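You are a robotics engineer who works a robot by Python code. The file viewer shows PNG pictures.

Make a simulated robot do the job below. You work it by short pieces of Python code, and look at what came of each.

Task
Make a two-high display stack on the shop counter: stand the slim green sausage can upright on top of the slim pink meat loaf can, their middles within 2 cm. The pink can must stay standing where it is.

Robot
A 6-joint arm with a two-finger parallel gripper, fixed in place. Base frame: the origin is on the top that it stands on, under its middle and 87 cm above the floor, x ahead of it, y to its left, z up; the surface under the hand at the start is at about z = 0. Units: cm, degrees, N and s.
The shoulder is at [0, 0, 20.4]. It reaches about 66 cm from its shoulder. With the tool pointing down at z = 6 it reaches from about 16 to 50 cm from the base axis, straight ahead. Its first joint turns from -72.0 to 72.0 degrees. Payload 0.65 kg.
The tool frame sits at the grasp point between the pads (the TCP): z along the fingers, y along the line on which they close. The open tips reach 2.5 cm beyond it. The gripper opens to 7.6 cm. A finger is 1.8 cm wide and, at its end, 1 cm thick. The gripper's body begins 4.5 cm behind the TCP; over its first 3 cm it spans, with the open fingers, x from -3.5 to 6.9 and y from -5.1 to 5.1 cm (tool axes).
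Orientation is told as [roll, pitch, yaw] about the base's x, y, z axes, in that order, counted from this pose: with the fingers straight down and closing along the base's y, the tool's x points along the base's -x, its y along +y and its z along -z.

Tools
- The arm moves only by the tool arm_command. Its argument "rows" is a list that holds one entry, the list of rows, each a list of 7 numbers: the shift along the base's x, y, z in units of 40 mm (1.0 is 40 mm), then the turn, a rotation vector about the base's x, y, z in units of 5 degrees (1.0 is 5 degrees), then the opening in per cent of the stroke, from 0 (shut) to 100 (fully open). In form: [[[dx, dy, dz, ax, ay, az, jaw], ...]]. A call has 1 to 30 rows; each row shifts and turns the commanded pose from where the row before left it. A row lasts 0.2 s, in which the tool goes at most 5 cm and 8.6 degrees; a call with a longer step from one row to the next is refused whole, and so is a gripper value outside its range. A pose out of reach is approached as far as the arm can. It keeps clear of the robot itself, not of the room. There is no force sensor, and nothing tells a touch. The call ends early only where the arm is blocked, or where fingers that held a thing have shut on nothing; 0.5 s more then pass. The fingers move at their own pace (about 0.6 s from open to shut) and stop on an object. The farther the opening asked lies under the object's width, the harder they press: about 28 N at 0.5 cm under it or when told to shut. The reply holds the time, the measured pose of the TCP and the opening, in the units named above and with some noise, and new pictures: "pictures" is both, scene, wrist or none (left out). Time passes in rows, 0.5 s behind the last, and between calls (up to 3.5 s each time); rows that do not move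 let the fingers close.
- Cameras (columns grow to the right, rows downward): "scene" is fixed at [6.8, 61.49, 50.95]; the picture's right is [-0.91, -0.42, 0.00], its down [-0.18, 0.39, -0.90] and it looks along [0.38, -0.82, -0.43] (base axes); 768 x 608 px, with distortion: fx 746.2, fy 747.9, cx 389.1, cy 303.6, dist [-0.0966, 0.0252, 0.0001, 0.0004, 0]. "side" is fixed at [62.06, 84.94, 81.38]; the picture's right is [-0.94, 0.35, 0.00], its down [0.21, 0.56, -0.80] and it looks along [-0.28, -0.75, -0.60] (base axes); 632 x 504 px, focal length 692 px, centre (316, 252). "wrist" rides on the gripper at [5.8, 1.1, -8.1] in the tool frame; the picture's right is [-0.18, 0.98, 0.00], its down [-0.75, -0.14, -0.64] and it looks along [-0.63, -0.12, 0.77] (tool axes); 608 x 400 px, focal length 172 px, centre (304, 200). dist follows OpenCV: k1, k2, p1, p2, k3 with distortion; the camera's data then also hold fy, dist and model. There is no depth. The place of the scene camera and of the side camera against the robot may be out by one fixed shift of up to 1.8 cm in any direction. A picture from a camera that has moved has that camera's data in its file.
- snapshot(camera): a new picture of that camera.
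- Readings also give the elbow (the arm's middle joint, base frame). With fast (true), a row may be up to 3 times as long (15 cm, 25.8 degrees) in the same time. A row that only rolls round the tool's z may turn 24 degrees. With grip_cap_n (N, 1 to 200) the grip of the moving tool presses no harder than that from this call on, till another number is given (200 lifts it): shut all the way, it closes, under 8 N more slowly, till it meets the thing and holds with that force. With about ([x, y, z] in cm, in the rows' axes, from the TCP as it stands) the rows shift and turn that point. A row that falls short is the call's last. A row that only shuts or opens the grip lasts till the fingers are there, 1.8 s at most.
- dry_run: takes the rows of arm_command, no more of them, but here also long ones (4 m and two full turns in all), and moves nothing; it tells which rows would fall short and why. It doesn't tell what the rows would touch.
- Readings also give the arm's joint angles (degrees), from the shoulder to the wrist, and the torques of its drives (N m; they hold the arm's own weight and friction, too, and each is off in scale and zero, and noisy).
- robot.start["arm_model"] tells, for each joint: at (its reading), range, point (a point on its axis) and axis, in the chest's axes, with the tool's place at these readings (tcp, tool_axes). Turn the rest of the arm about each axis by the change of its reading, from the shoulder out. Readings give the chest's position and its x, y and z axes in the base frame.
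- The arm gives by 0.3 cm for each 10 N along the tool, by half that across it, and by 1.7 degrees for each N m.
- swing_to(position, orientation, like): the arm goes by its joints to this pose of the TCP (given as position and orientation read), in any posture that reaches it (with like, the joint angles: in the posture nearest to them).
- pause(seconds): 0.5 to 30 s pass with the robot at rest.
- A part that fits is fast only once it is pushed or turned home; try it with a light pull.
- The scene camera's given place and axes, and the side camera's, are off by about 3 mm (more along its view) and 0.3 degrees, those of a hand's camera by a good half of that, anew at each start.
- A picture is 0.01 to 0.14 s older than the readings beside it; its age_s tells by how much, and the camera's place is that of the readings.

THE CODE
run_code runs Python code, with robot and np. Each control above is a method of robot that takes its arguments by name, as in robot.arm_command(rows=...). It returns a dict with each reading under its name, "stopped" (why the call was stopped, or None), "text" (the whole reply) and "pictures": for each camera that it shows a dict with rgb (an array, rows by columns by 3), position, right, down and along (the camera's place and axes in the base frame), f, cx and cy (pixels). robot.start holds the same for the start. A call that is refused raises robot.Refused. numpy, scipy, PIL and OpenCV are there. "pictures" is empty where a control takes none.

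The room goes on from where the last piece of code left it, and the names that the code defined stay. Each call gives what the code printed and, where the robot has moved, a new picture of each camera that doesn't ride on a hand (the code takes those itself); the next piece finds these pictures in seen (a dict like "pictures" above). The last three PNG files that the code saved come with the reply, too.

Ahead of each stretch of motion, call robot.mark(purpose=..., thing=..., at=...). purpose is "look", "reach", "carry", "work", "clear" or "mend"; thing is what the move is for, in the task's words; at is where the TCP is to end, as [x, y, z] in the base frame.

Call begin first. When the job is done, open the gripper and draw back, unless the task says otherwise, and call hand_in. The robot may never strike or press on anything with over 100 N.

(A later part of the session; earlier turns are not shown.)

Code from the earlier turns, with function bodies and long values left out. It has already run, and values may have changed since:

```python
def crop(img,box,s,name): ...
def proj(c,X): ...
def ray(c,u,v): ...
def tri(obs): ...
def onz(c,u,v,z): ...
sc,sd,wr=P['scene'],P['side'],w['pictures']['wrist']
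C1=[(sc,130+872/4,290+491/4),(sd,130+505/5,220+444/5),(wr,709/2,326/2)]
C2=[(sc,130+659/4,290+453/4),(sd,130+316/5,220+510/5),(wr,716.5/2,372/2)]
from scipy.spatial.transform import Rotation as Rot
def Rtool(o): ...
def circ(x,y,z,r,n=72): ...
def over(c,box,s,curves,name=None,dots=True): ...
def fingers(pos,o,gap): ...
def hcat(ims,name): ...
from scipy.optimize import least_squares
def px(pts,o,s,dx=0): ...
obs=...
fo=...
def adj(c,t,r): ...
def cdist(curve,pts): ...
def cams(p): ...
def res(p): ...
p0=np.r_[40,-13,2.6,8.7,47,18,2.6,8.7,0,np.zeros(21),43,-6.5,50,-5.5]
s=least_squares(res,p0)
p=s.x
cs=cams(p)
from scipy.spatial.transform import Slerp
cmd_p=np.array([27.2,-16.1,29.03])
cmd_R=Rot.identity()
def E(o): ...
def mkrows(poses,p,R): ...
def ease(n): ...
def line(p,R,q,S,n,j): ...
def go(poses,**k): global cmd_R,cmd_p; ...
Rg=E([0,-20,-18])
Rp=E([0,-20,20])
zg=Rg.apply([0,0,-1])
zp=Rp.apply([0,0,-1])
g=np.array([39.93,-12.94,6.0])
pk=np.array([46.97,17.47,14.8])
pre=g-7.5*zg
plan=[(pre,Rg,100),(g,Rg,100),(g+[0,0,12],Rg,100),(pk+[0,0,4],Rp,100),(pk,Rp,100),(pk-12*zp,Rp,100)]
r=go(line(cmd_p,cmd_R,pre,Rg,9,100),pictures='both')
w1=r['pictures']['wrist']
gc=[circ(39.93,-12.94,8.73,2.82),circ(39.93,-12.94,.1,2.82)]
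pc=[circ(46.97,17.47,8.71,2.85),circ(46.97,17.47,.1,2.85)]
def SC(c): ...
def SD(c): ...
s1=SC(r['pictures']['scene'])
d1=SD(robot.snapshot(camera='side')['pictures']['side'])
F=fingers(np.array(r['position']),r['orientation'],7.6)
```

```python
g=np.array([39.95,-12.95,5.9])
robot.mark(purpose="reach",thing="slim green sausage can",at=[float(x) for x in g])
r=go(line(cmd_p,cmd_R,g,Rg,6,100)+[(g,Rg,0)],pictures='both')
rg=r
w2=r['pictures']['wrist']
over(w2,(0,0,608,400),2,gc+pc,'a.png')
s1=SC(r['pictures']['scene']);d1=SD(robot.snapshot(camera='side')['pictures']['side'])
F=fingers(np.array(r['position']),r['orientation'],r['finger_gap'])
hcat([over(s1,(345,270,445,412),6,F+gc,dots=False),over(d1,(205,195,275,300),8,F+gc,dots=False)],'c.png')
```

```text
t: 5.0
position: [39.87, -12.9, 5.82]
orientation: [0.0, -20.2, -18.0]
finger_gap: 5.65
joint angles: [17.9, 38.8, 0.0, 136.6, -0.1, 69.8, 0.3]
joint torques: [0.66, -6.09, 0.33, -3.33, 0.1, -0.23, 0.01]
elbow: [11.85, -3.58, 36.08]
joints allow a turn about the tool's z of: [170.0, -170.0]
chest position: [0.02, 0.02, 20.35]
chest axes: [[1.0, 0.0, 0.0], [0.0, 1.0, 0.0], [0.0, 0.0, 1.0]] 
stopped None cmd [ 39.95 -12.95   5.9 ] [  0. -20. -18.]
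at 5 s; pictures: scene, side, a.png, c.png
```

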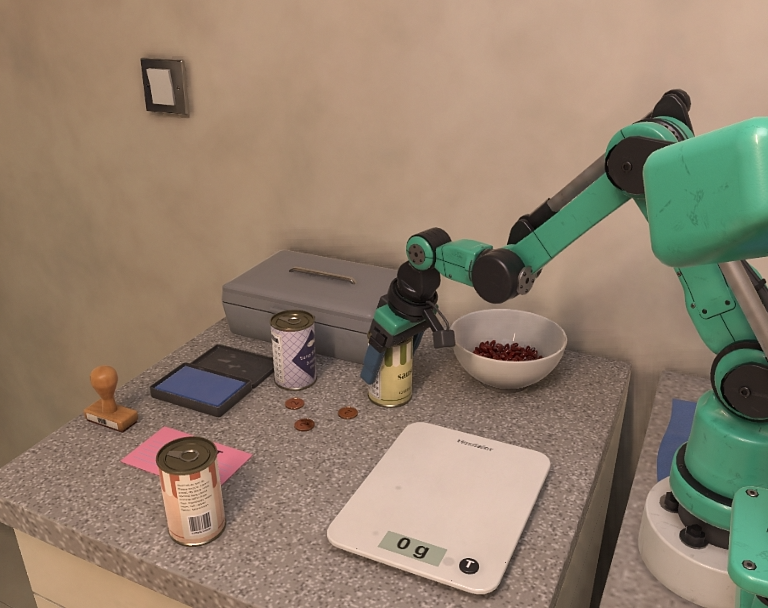

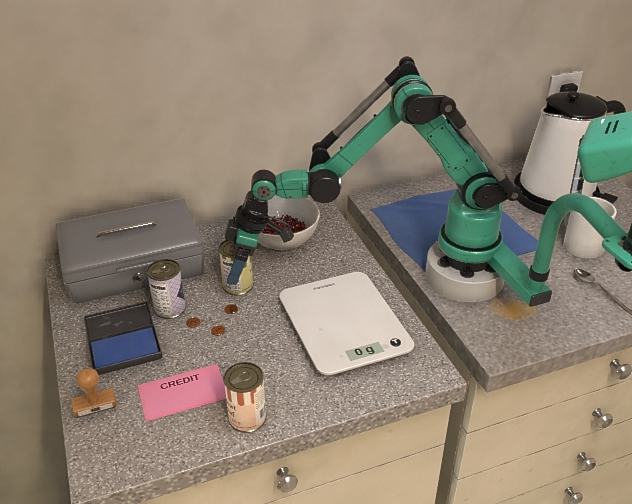

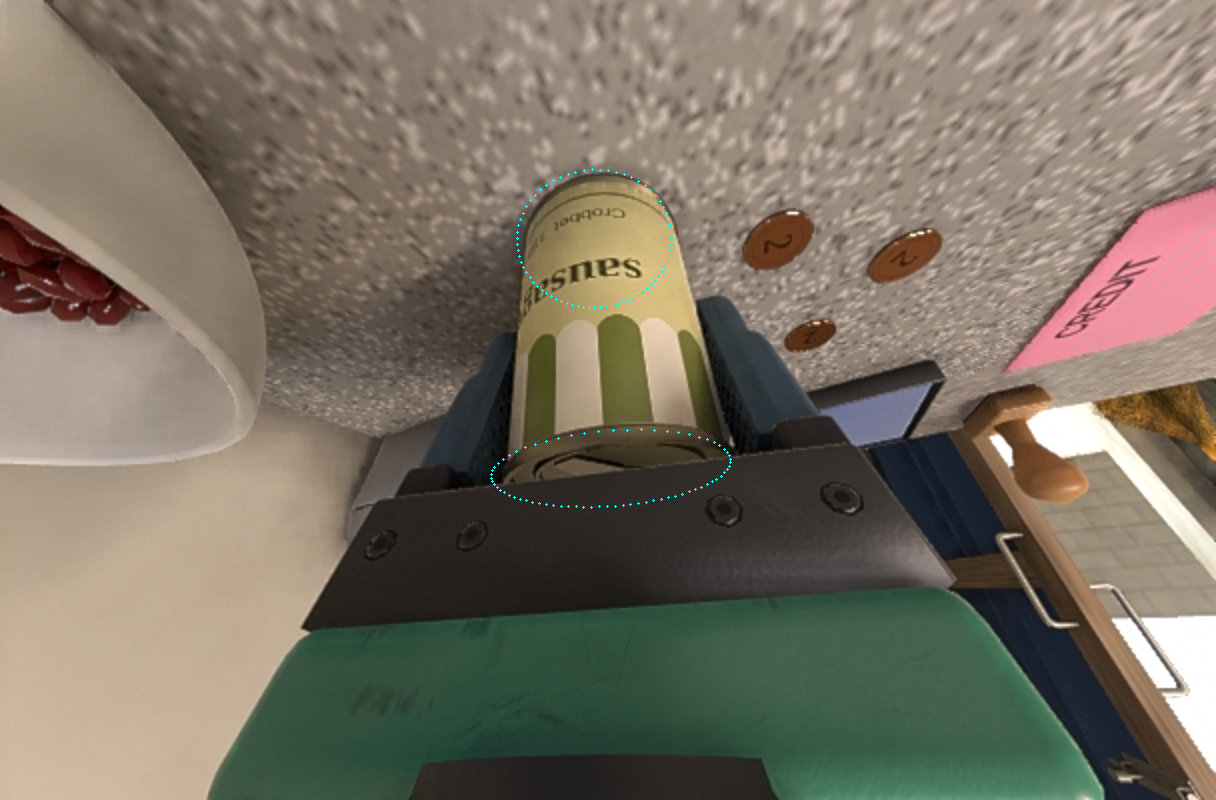

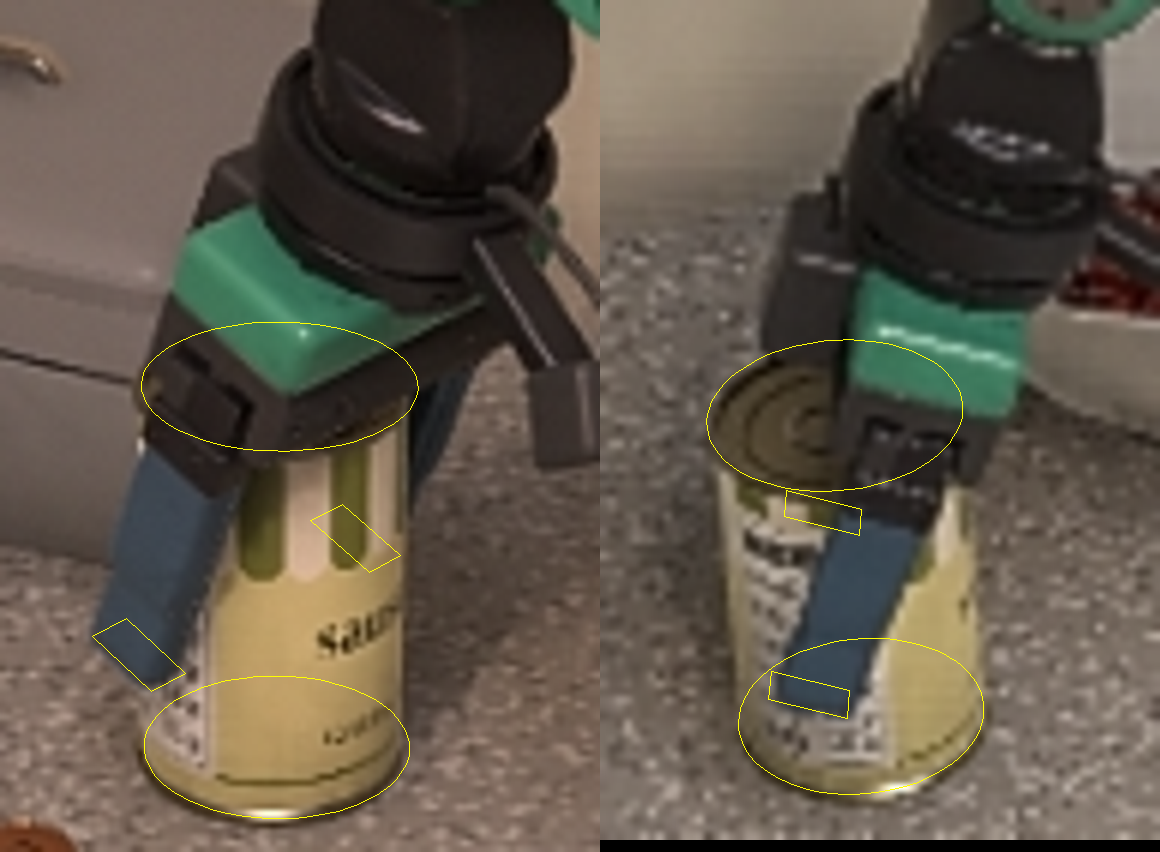

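```python
hov=np.array([46.92,17.45,17.4])
B=[g,g+[0,0,15],hov+[-1.2,-5,4],hov]
sl=Slerp([0,1],Rot.concatenate([Rg,Rp]));poses=[]
for t in ease(20):
    q=(1-t)**3*B[0]+3*t*(1-t)**2*B[1]+3*t*t*(1-t)*B[2]+t**3*B[3]
    poses.append((q,sl(np.clip((q[1]-g[1])/(hov[1]-g[1]),0,1)),0))
rows=np.array(mkrows(poses,cmd_p,cmd_R));print(np.linalg.norm(rows[:,:3],axis=1)*4)
assert all(q[2]>17.3 for q,_,_ in poses if np.hypot(*(q-hov)[:2])<10)
robot.mark(purpose="carry",thing="slim green sausage can",at=[46.92,17.45,14.65])
r=go(poses,pictures='both');rh=r
w3=robot.snapshot(camera='wrist')['pictures']['wrist']
T=np.array(r['position'])
hc=[circ(T[0],T[1],T[2]+2.88,2.82),circ(T[0],T[1],T[2]-5.75,2.82)]
over(w3,(200,0,420,260),4,hc+pc,'a.png')
s3=SC(robot.snapshot(camera='scene')['pictures']['scene']);d3=SD(robot.snapshot(camera='side')['pictures']['side'])
hcat([over(s3,(120,290,240,552),5,hc+pc),over(d3,(205,280,280,438),8,hc+pc)],'c.png')
```

```text
[0.32 0.9  1.37 1.72 2.02 2.3  2.58 2.87 3.11 3.26 3.27 3.15 2.88 2.5
 2.05 1.59 1.15 0.76 0.44 0.14]
t: 9.4
position: [46.91, 17.47, 17.41]
orientation: [-0.1, -19.9, 19.8]
finger_gap: 5.65
joint angles: [-20.6, 46.2, 0.0, 93.4, -0.6, 70.1, 1.0]
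joint torques: [0.15, -8.43, 0.23, -4.6, 0.03, -0.19, 0.1]
elbow: [13.52, 4.96, 34.3]
joints allow a turn about the tool's z of: [170.0, -170.0]
chest position: [0.02, 0.02, 20.35]
chest axes: [[1.0, 0.0, 0.0], [0.0, 1.0, 0.0], [0.0, 0.0, 1.0]] 
stopped None cmd [46.92 17.45 17.4 ] [ -0. -20.  20.]
at 9 s; pictures: scene, side, a.png, c.png
```

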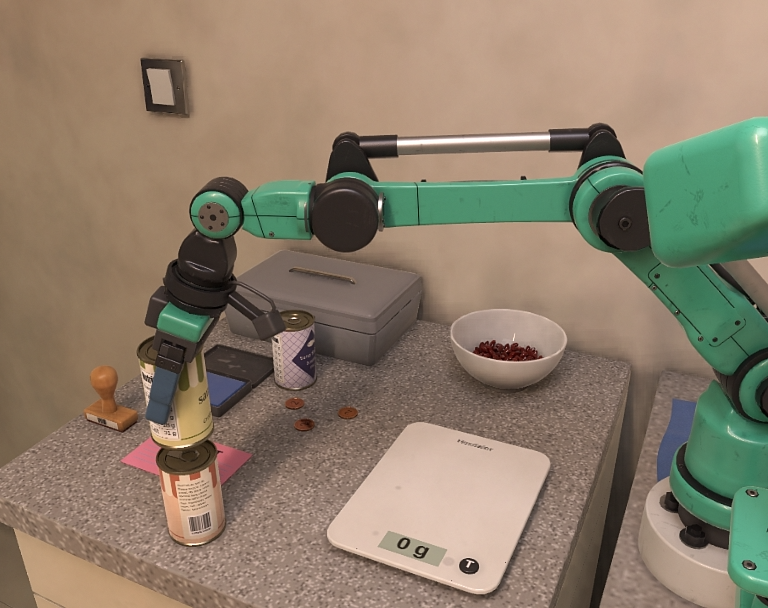

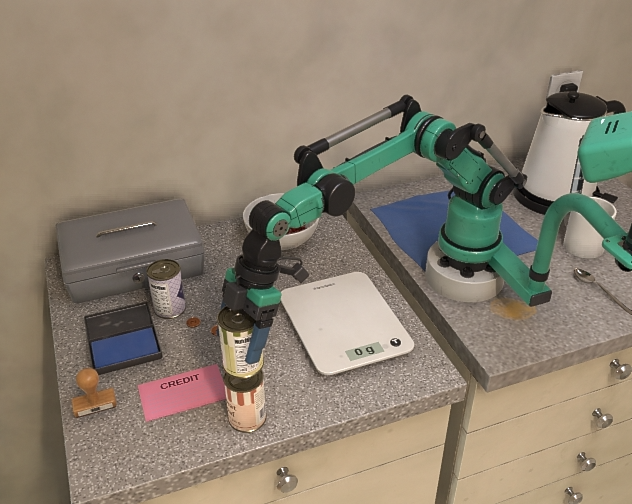

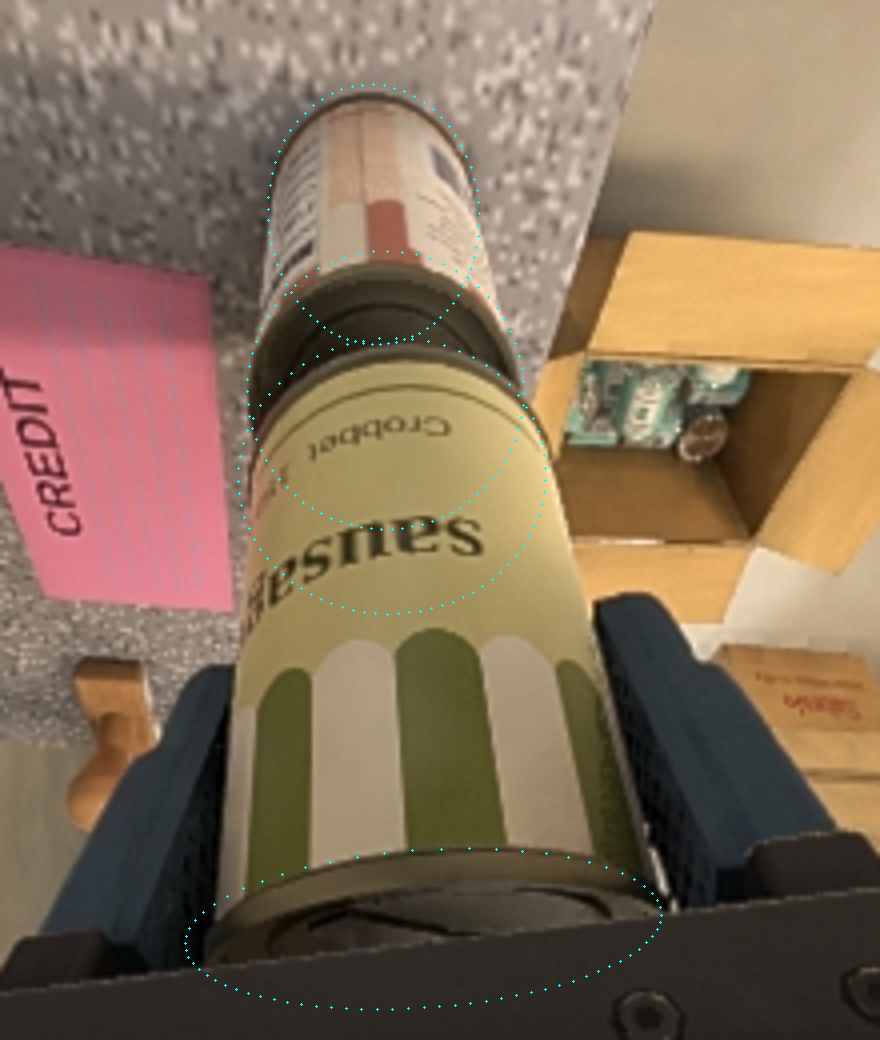

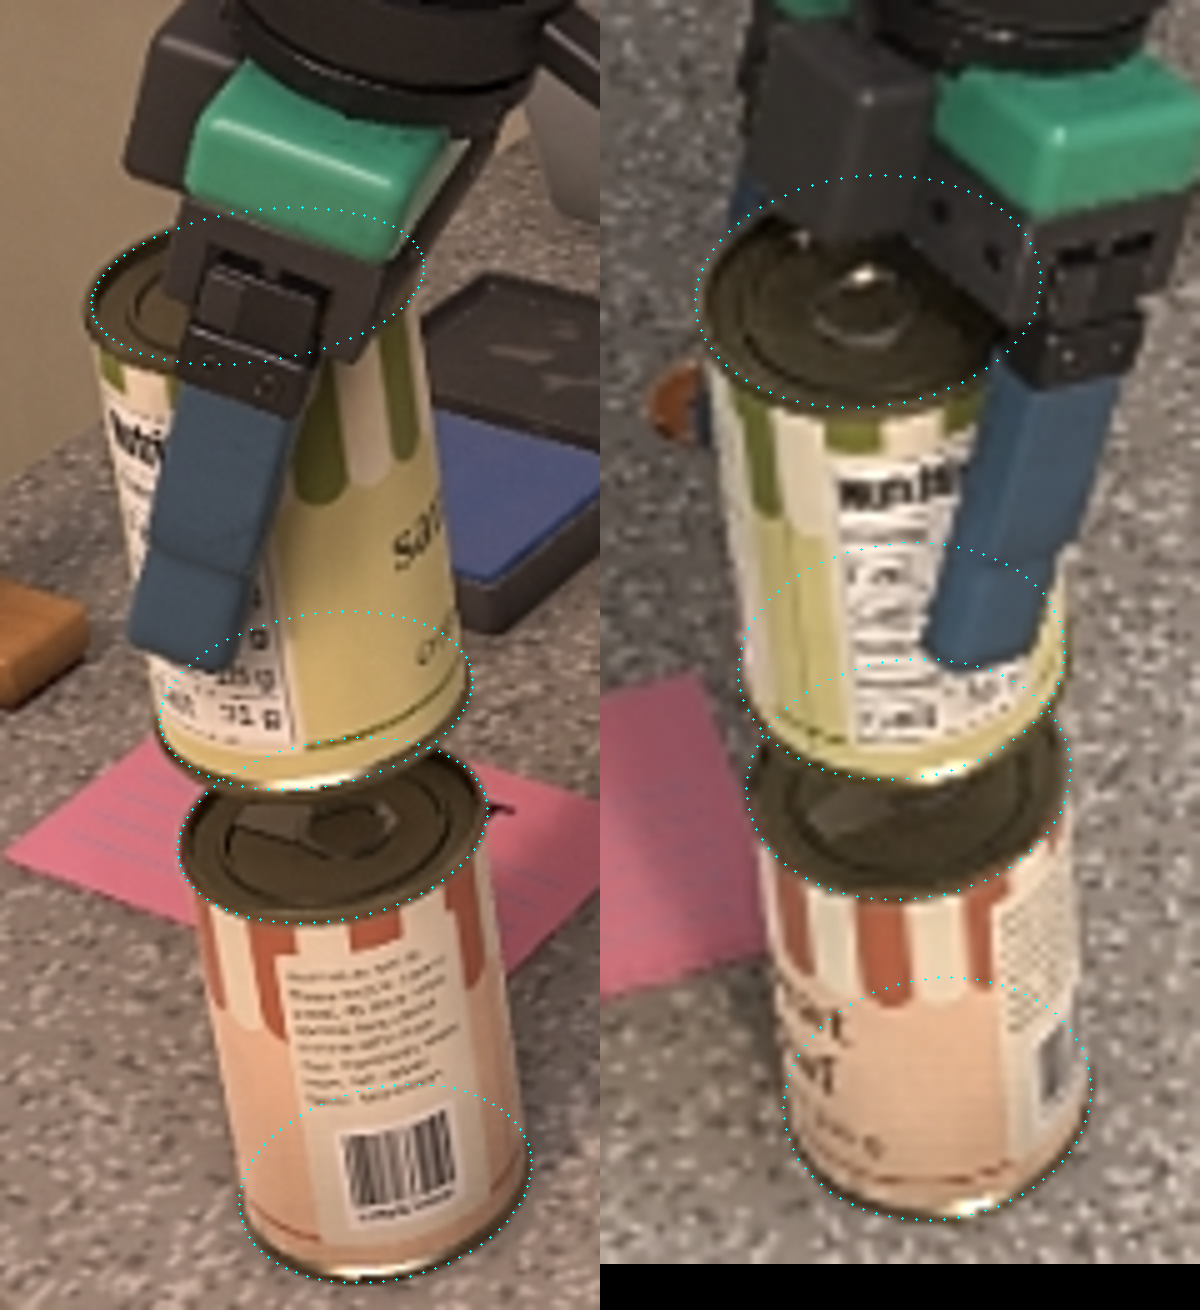

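```python
pl=np.array([47.03,17.42,14.57])
robot.mark(purpose="carry",thing="slim green sausage can",at=[float(x) for x in pl])
r=go(line(cmd_p,cmd_R,pl,Rp,7,0),pictures='both')
w4=r['pictures']['wrist']
T=np.array(r['position'])
hc=[circ(T[0],T[1],T[2]+2.88,2.82),circ(T[0],T[1],T[2]-5.75,2.82)]
hcat([over(w3,(230,0,390,260),4,[]),over(w4,(230,0,390,260),4,[])],'a.png')
s4=SC(r['pictures']['scene']);d4=SD(robot.snapshot(camera='side')['pictures']['side'])
hcat([over(s4,(120,320,240,552),5,[]),over(d4,(205,295,280,438),8,[])],'c.png')
```

```text
t: 11.0
position: [46.9, 17.41, 14.82]
orientation: [-0.1, -19.9, 19.7]
finger_gap: 5.65
joint angles: [-20.5, 47.8, 0.0, 100.0, -0.4, 70.0, 0.8]
joint torques: [0.71, -7.42, 0.21, -3.0, -0.05, 0.06, -0.03]
elbow: [13.88, 5.42, 33.49]
joints allow a turn about the tool's z of: [170.0, -170.0]
chest position: [0.02, 0.02, 20.35]
chest axes: [[1.0, 0.0, 0.0001], [0.0, 1.0, 0.0], [-0.0001, 0.0, 1.0]] 
stopped None cmd [47.03 17.42 14.57] [  0. -20.  20.]
at 11 s; pictures: scene, side, a.png, c.png
```

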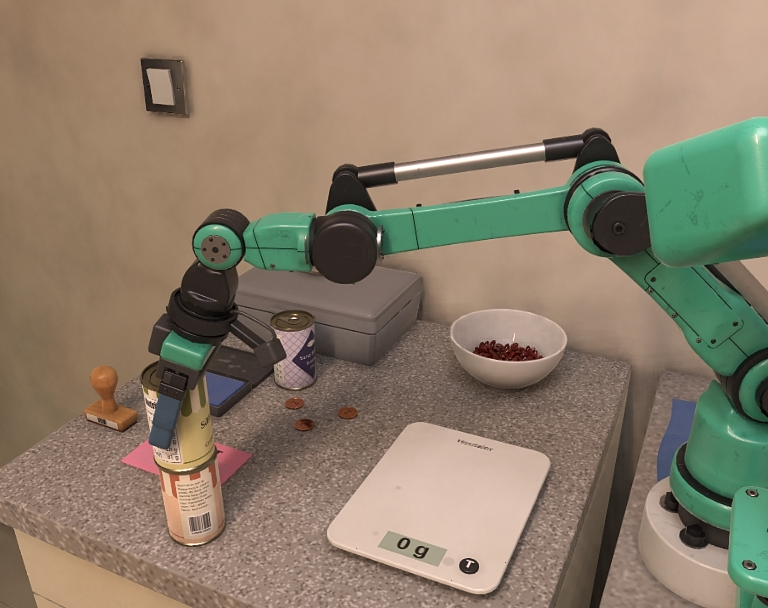

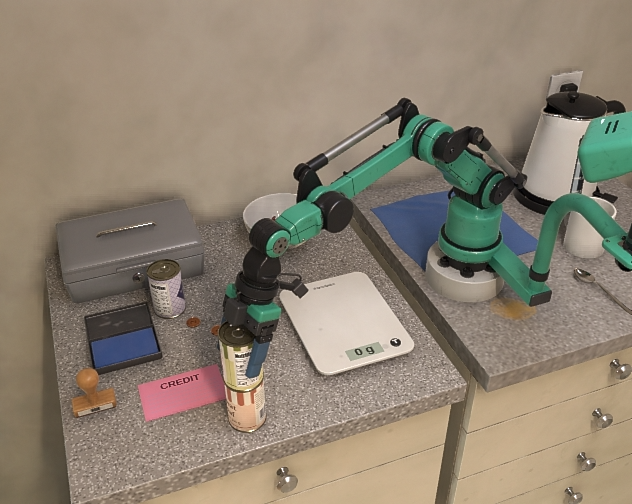

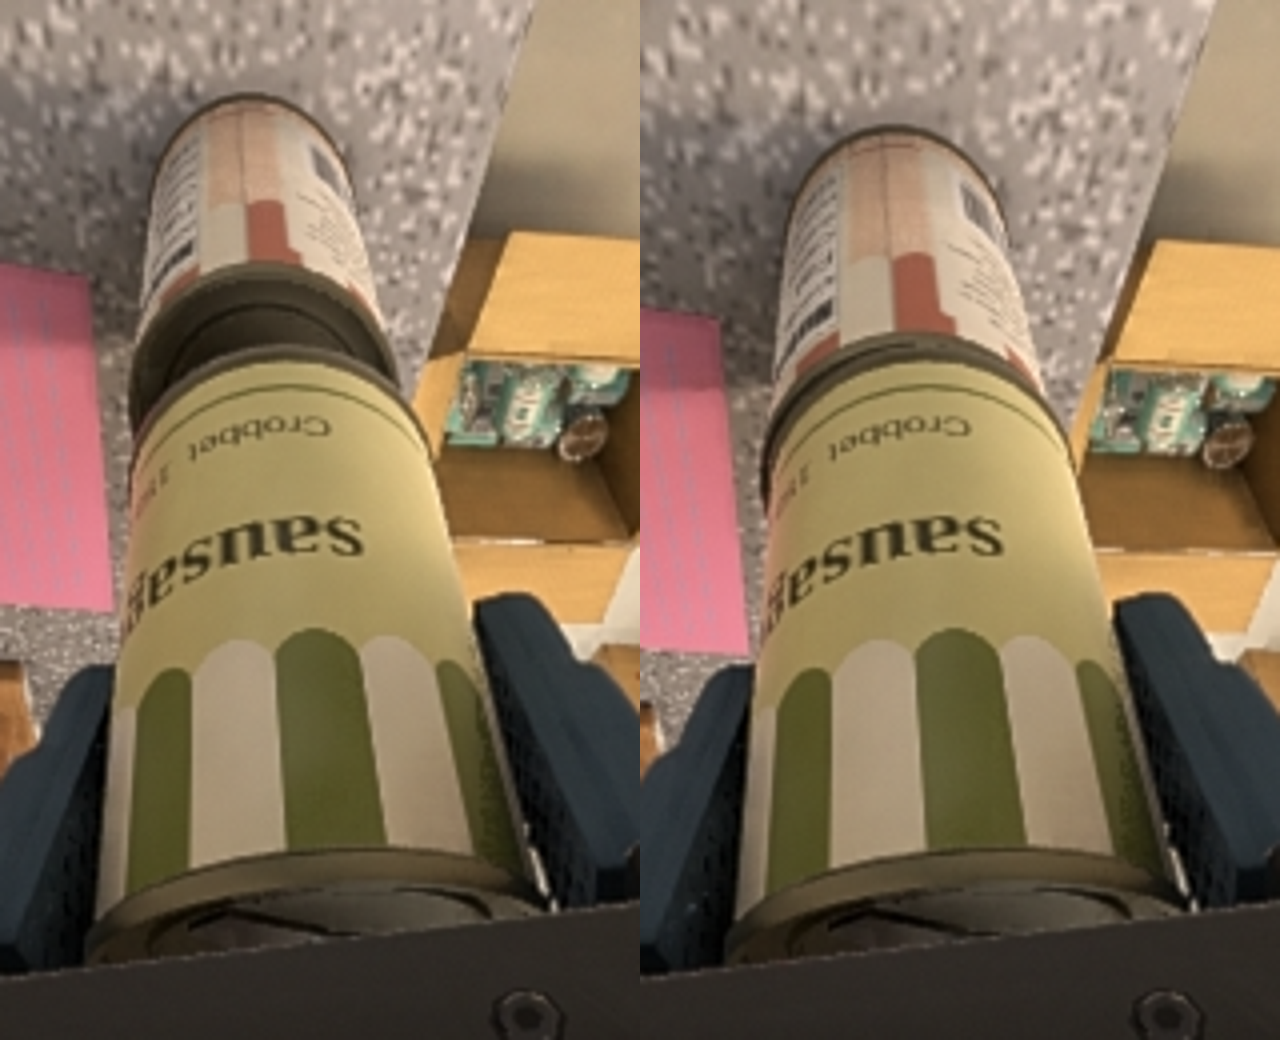

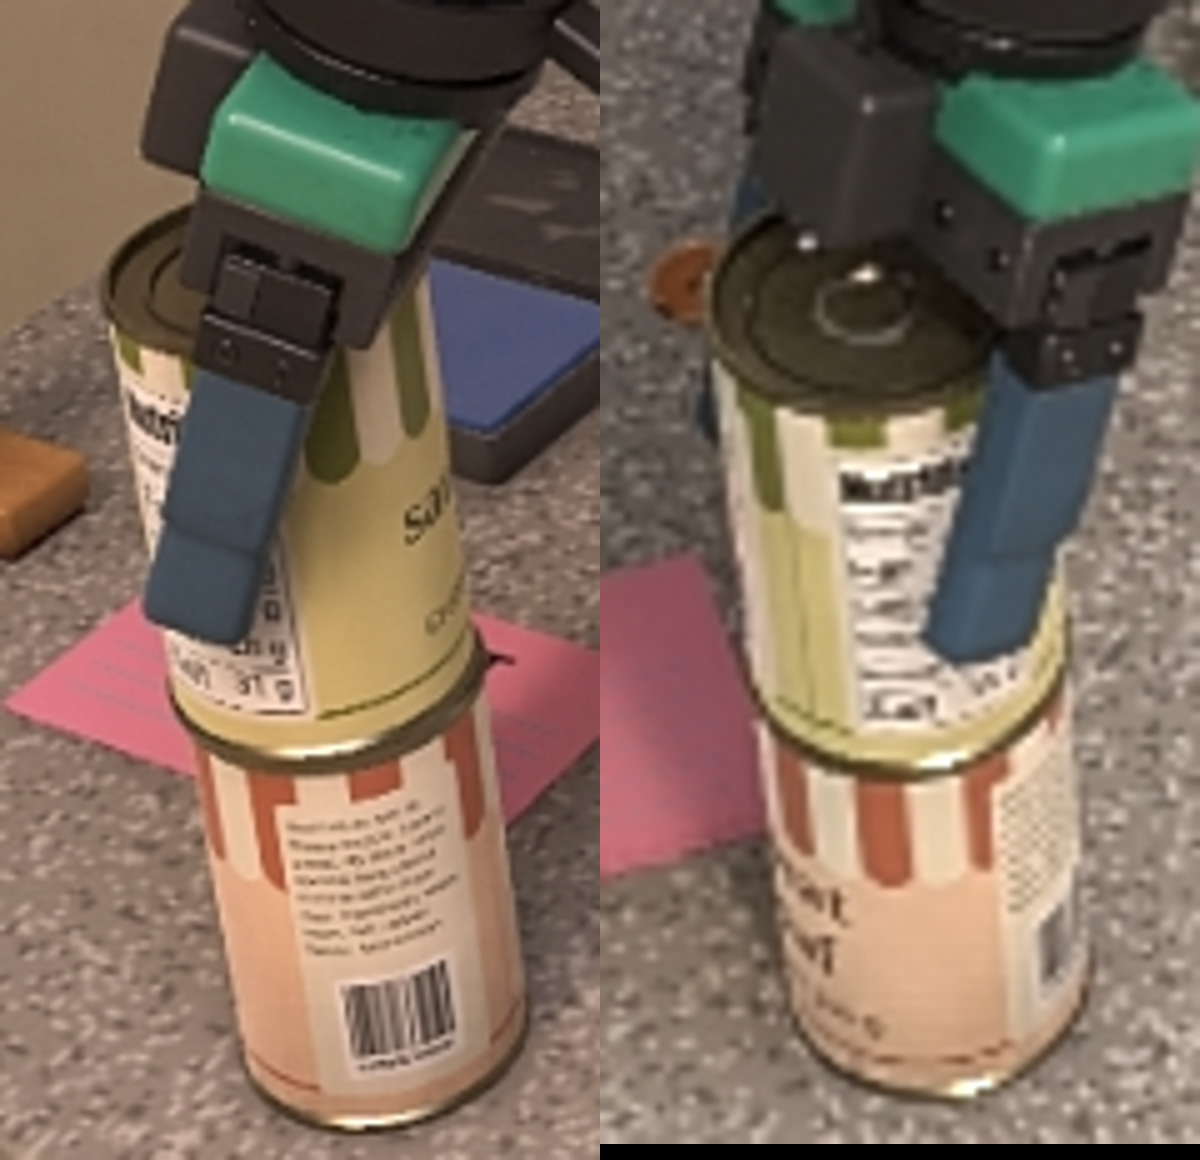

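```python
out=pl-14*zp
robot.mark(purpose="clear",thing="slim green sausage can",at=[float(x) for x in out])
r=go([(pl,Rp,100)]+line(pl,Rp,out,Rp,9,100),pictures='both')
w5=r['pictures']['wrist']
hc=[circ(46.97,17.47,17.6,2.82),circ(46.97,17.47,8.95,2.82)]
over(w5,(0,0,608,400),2,hc+pc,'a.png')
s5=SC(r['pictures']['scene']);d5=SD(robot.snapshot(camera='side')['pictures']['side'])
hcat([over(s5,(120,320,240,552),5,hc+pc[1:]),over(d5,(205,295,280,438),8,hc+pc[1:])],'c.png')
```

```text
t: 13.8
position: [42.64, 15.71, 27.78]
orientation: [-0.1, -19.9, 19.7]
finger_gap: 7.55
joint angles: [-20.3, 32.1, 0.0, 72.6, -0.3, 70.0, 0.6]
joint torques: [0.36, -5.98, 0.09, -3.79, 0.03, -0.13, 0.05]
elbow: [9.88, 3.78, 37.5]
joints allow a turn about the tool's z of: [170.0, -170.0]
chest position: [0.02, 0.02, 20.35]
chest axes: [[1.0, 0.0, 0.0], [0.0, 1.0, 0.0], [0.0, 0.0, 1.0]] 
stopped None cmd [42.53 15.78 27.73] [  0. -20.  20.]
at 14 s; pictures: scene, side, a.png, c.png
```

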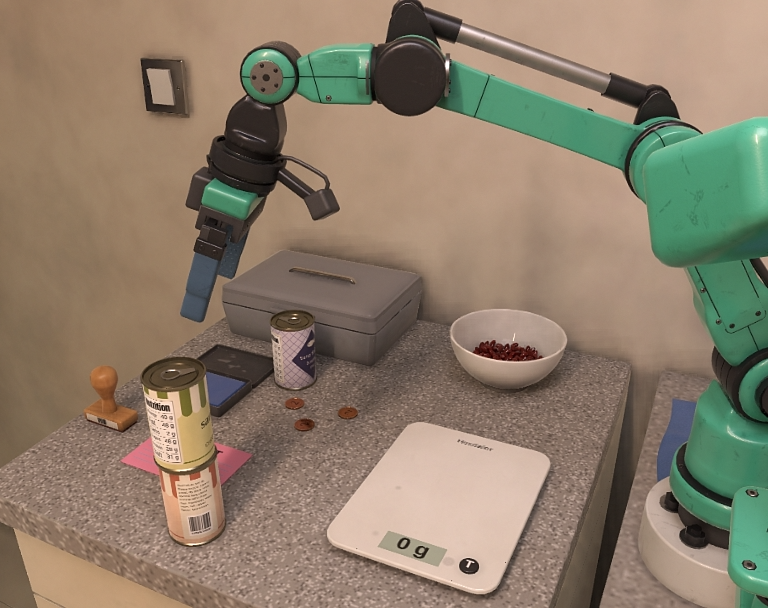

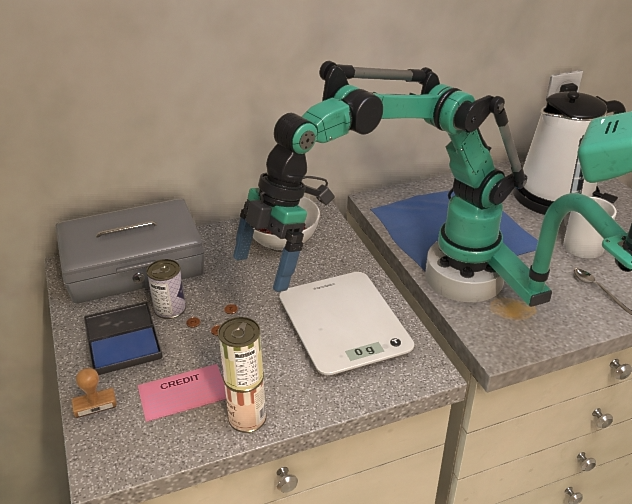

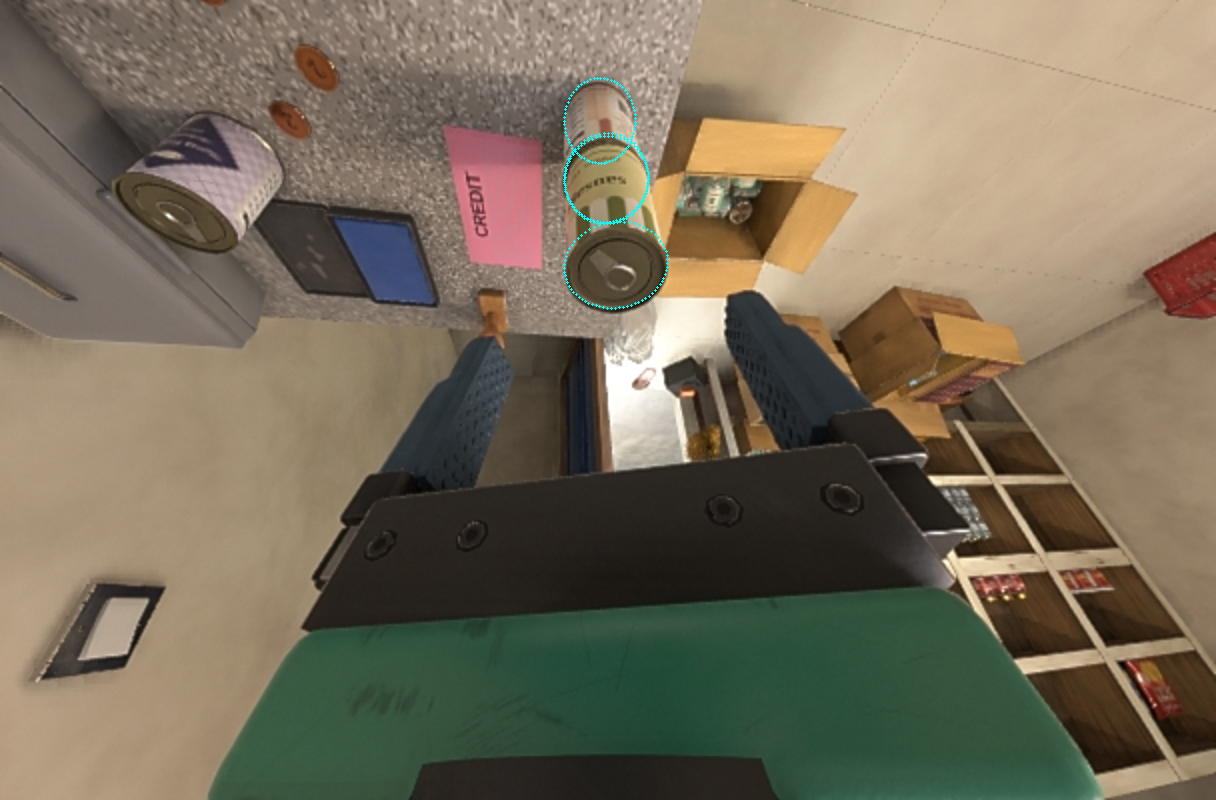

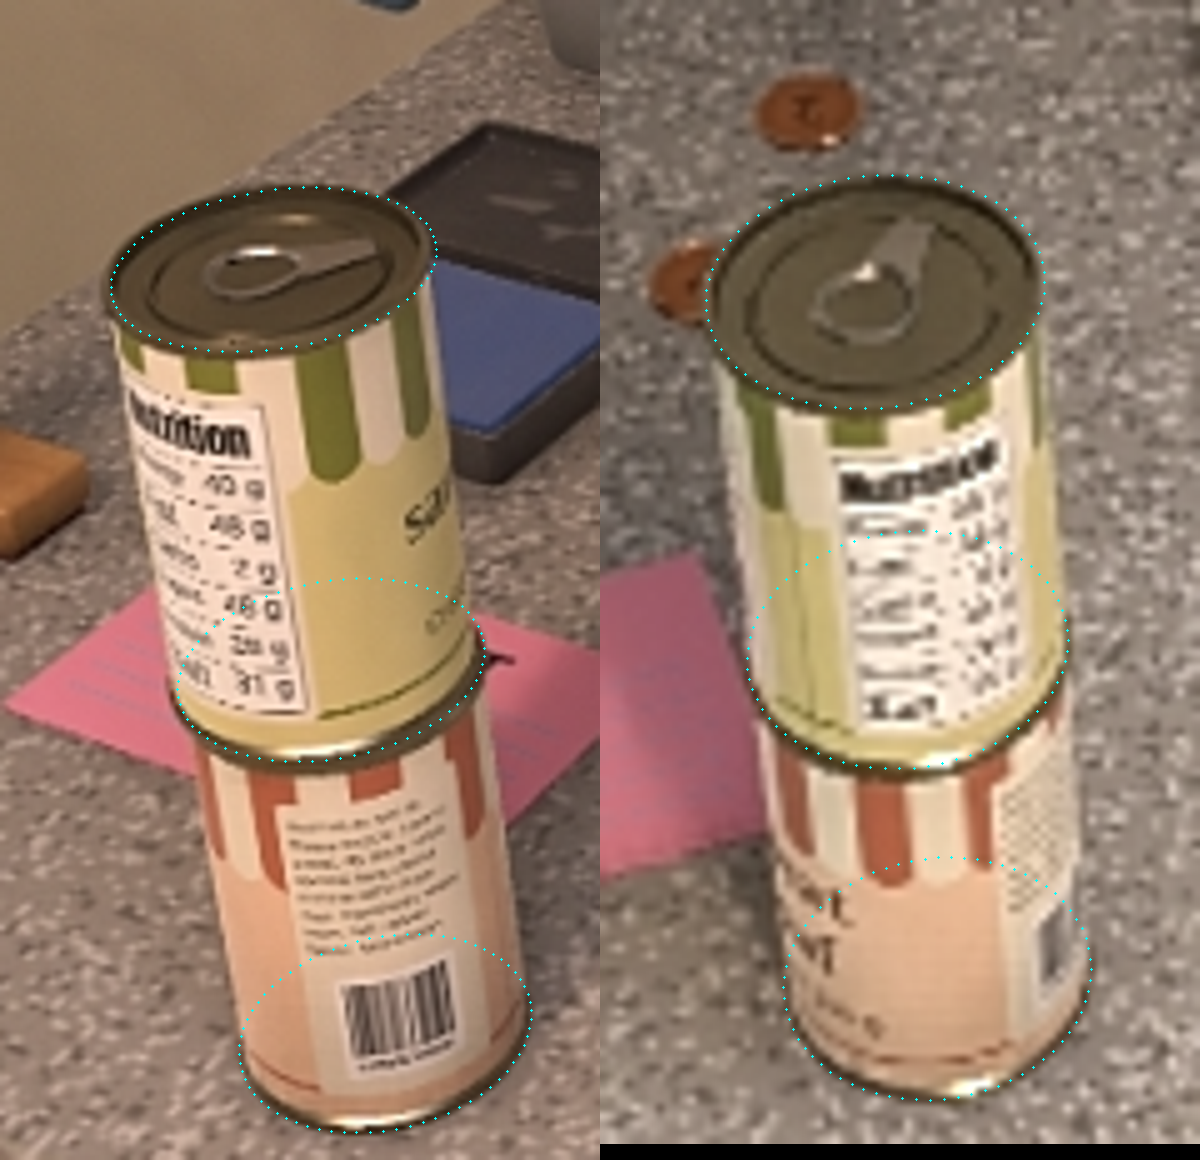

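Request:
hand_in()

```text
Handed in.
```

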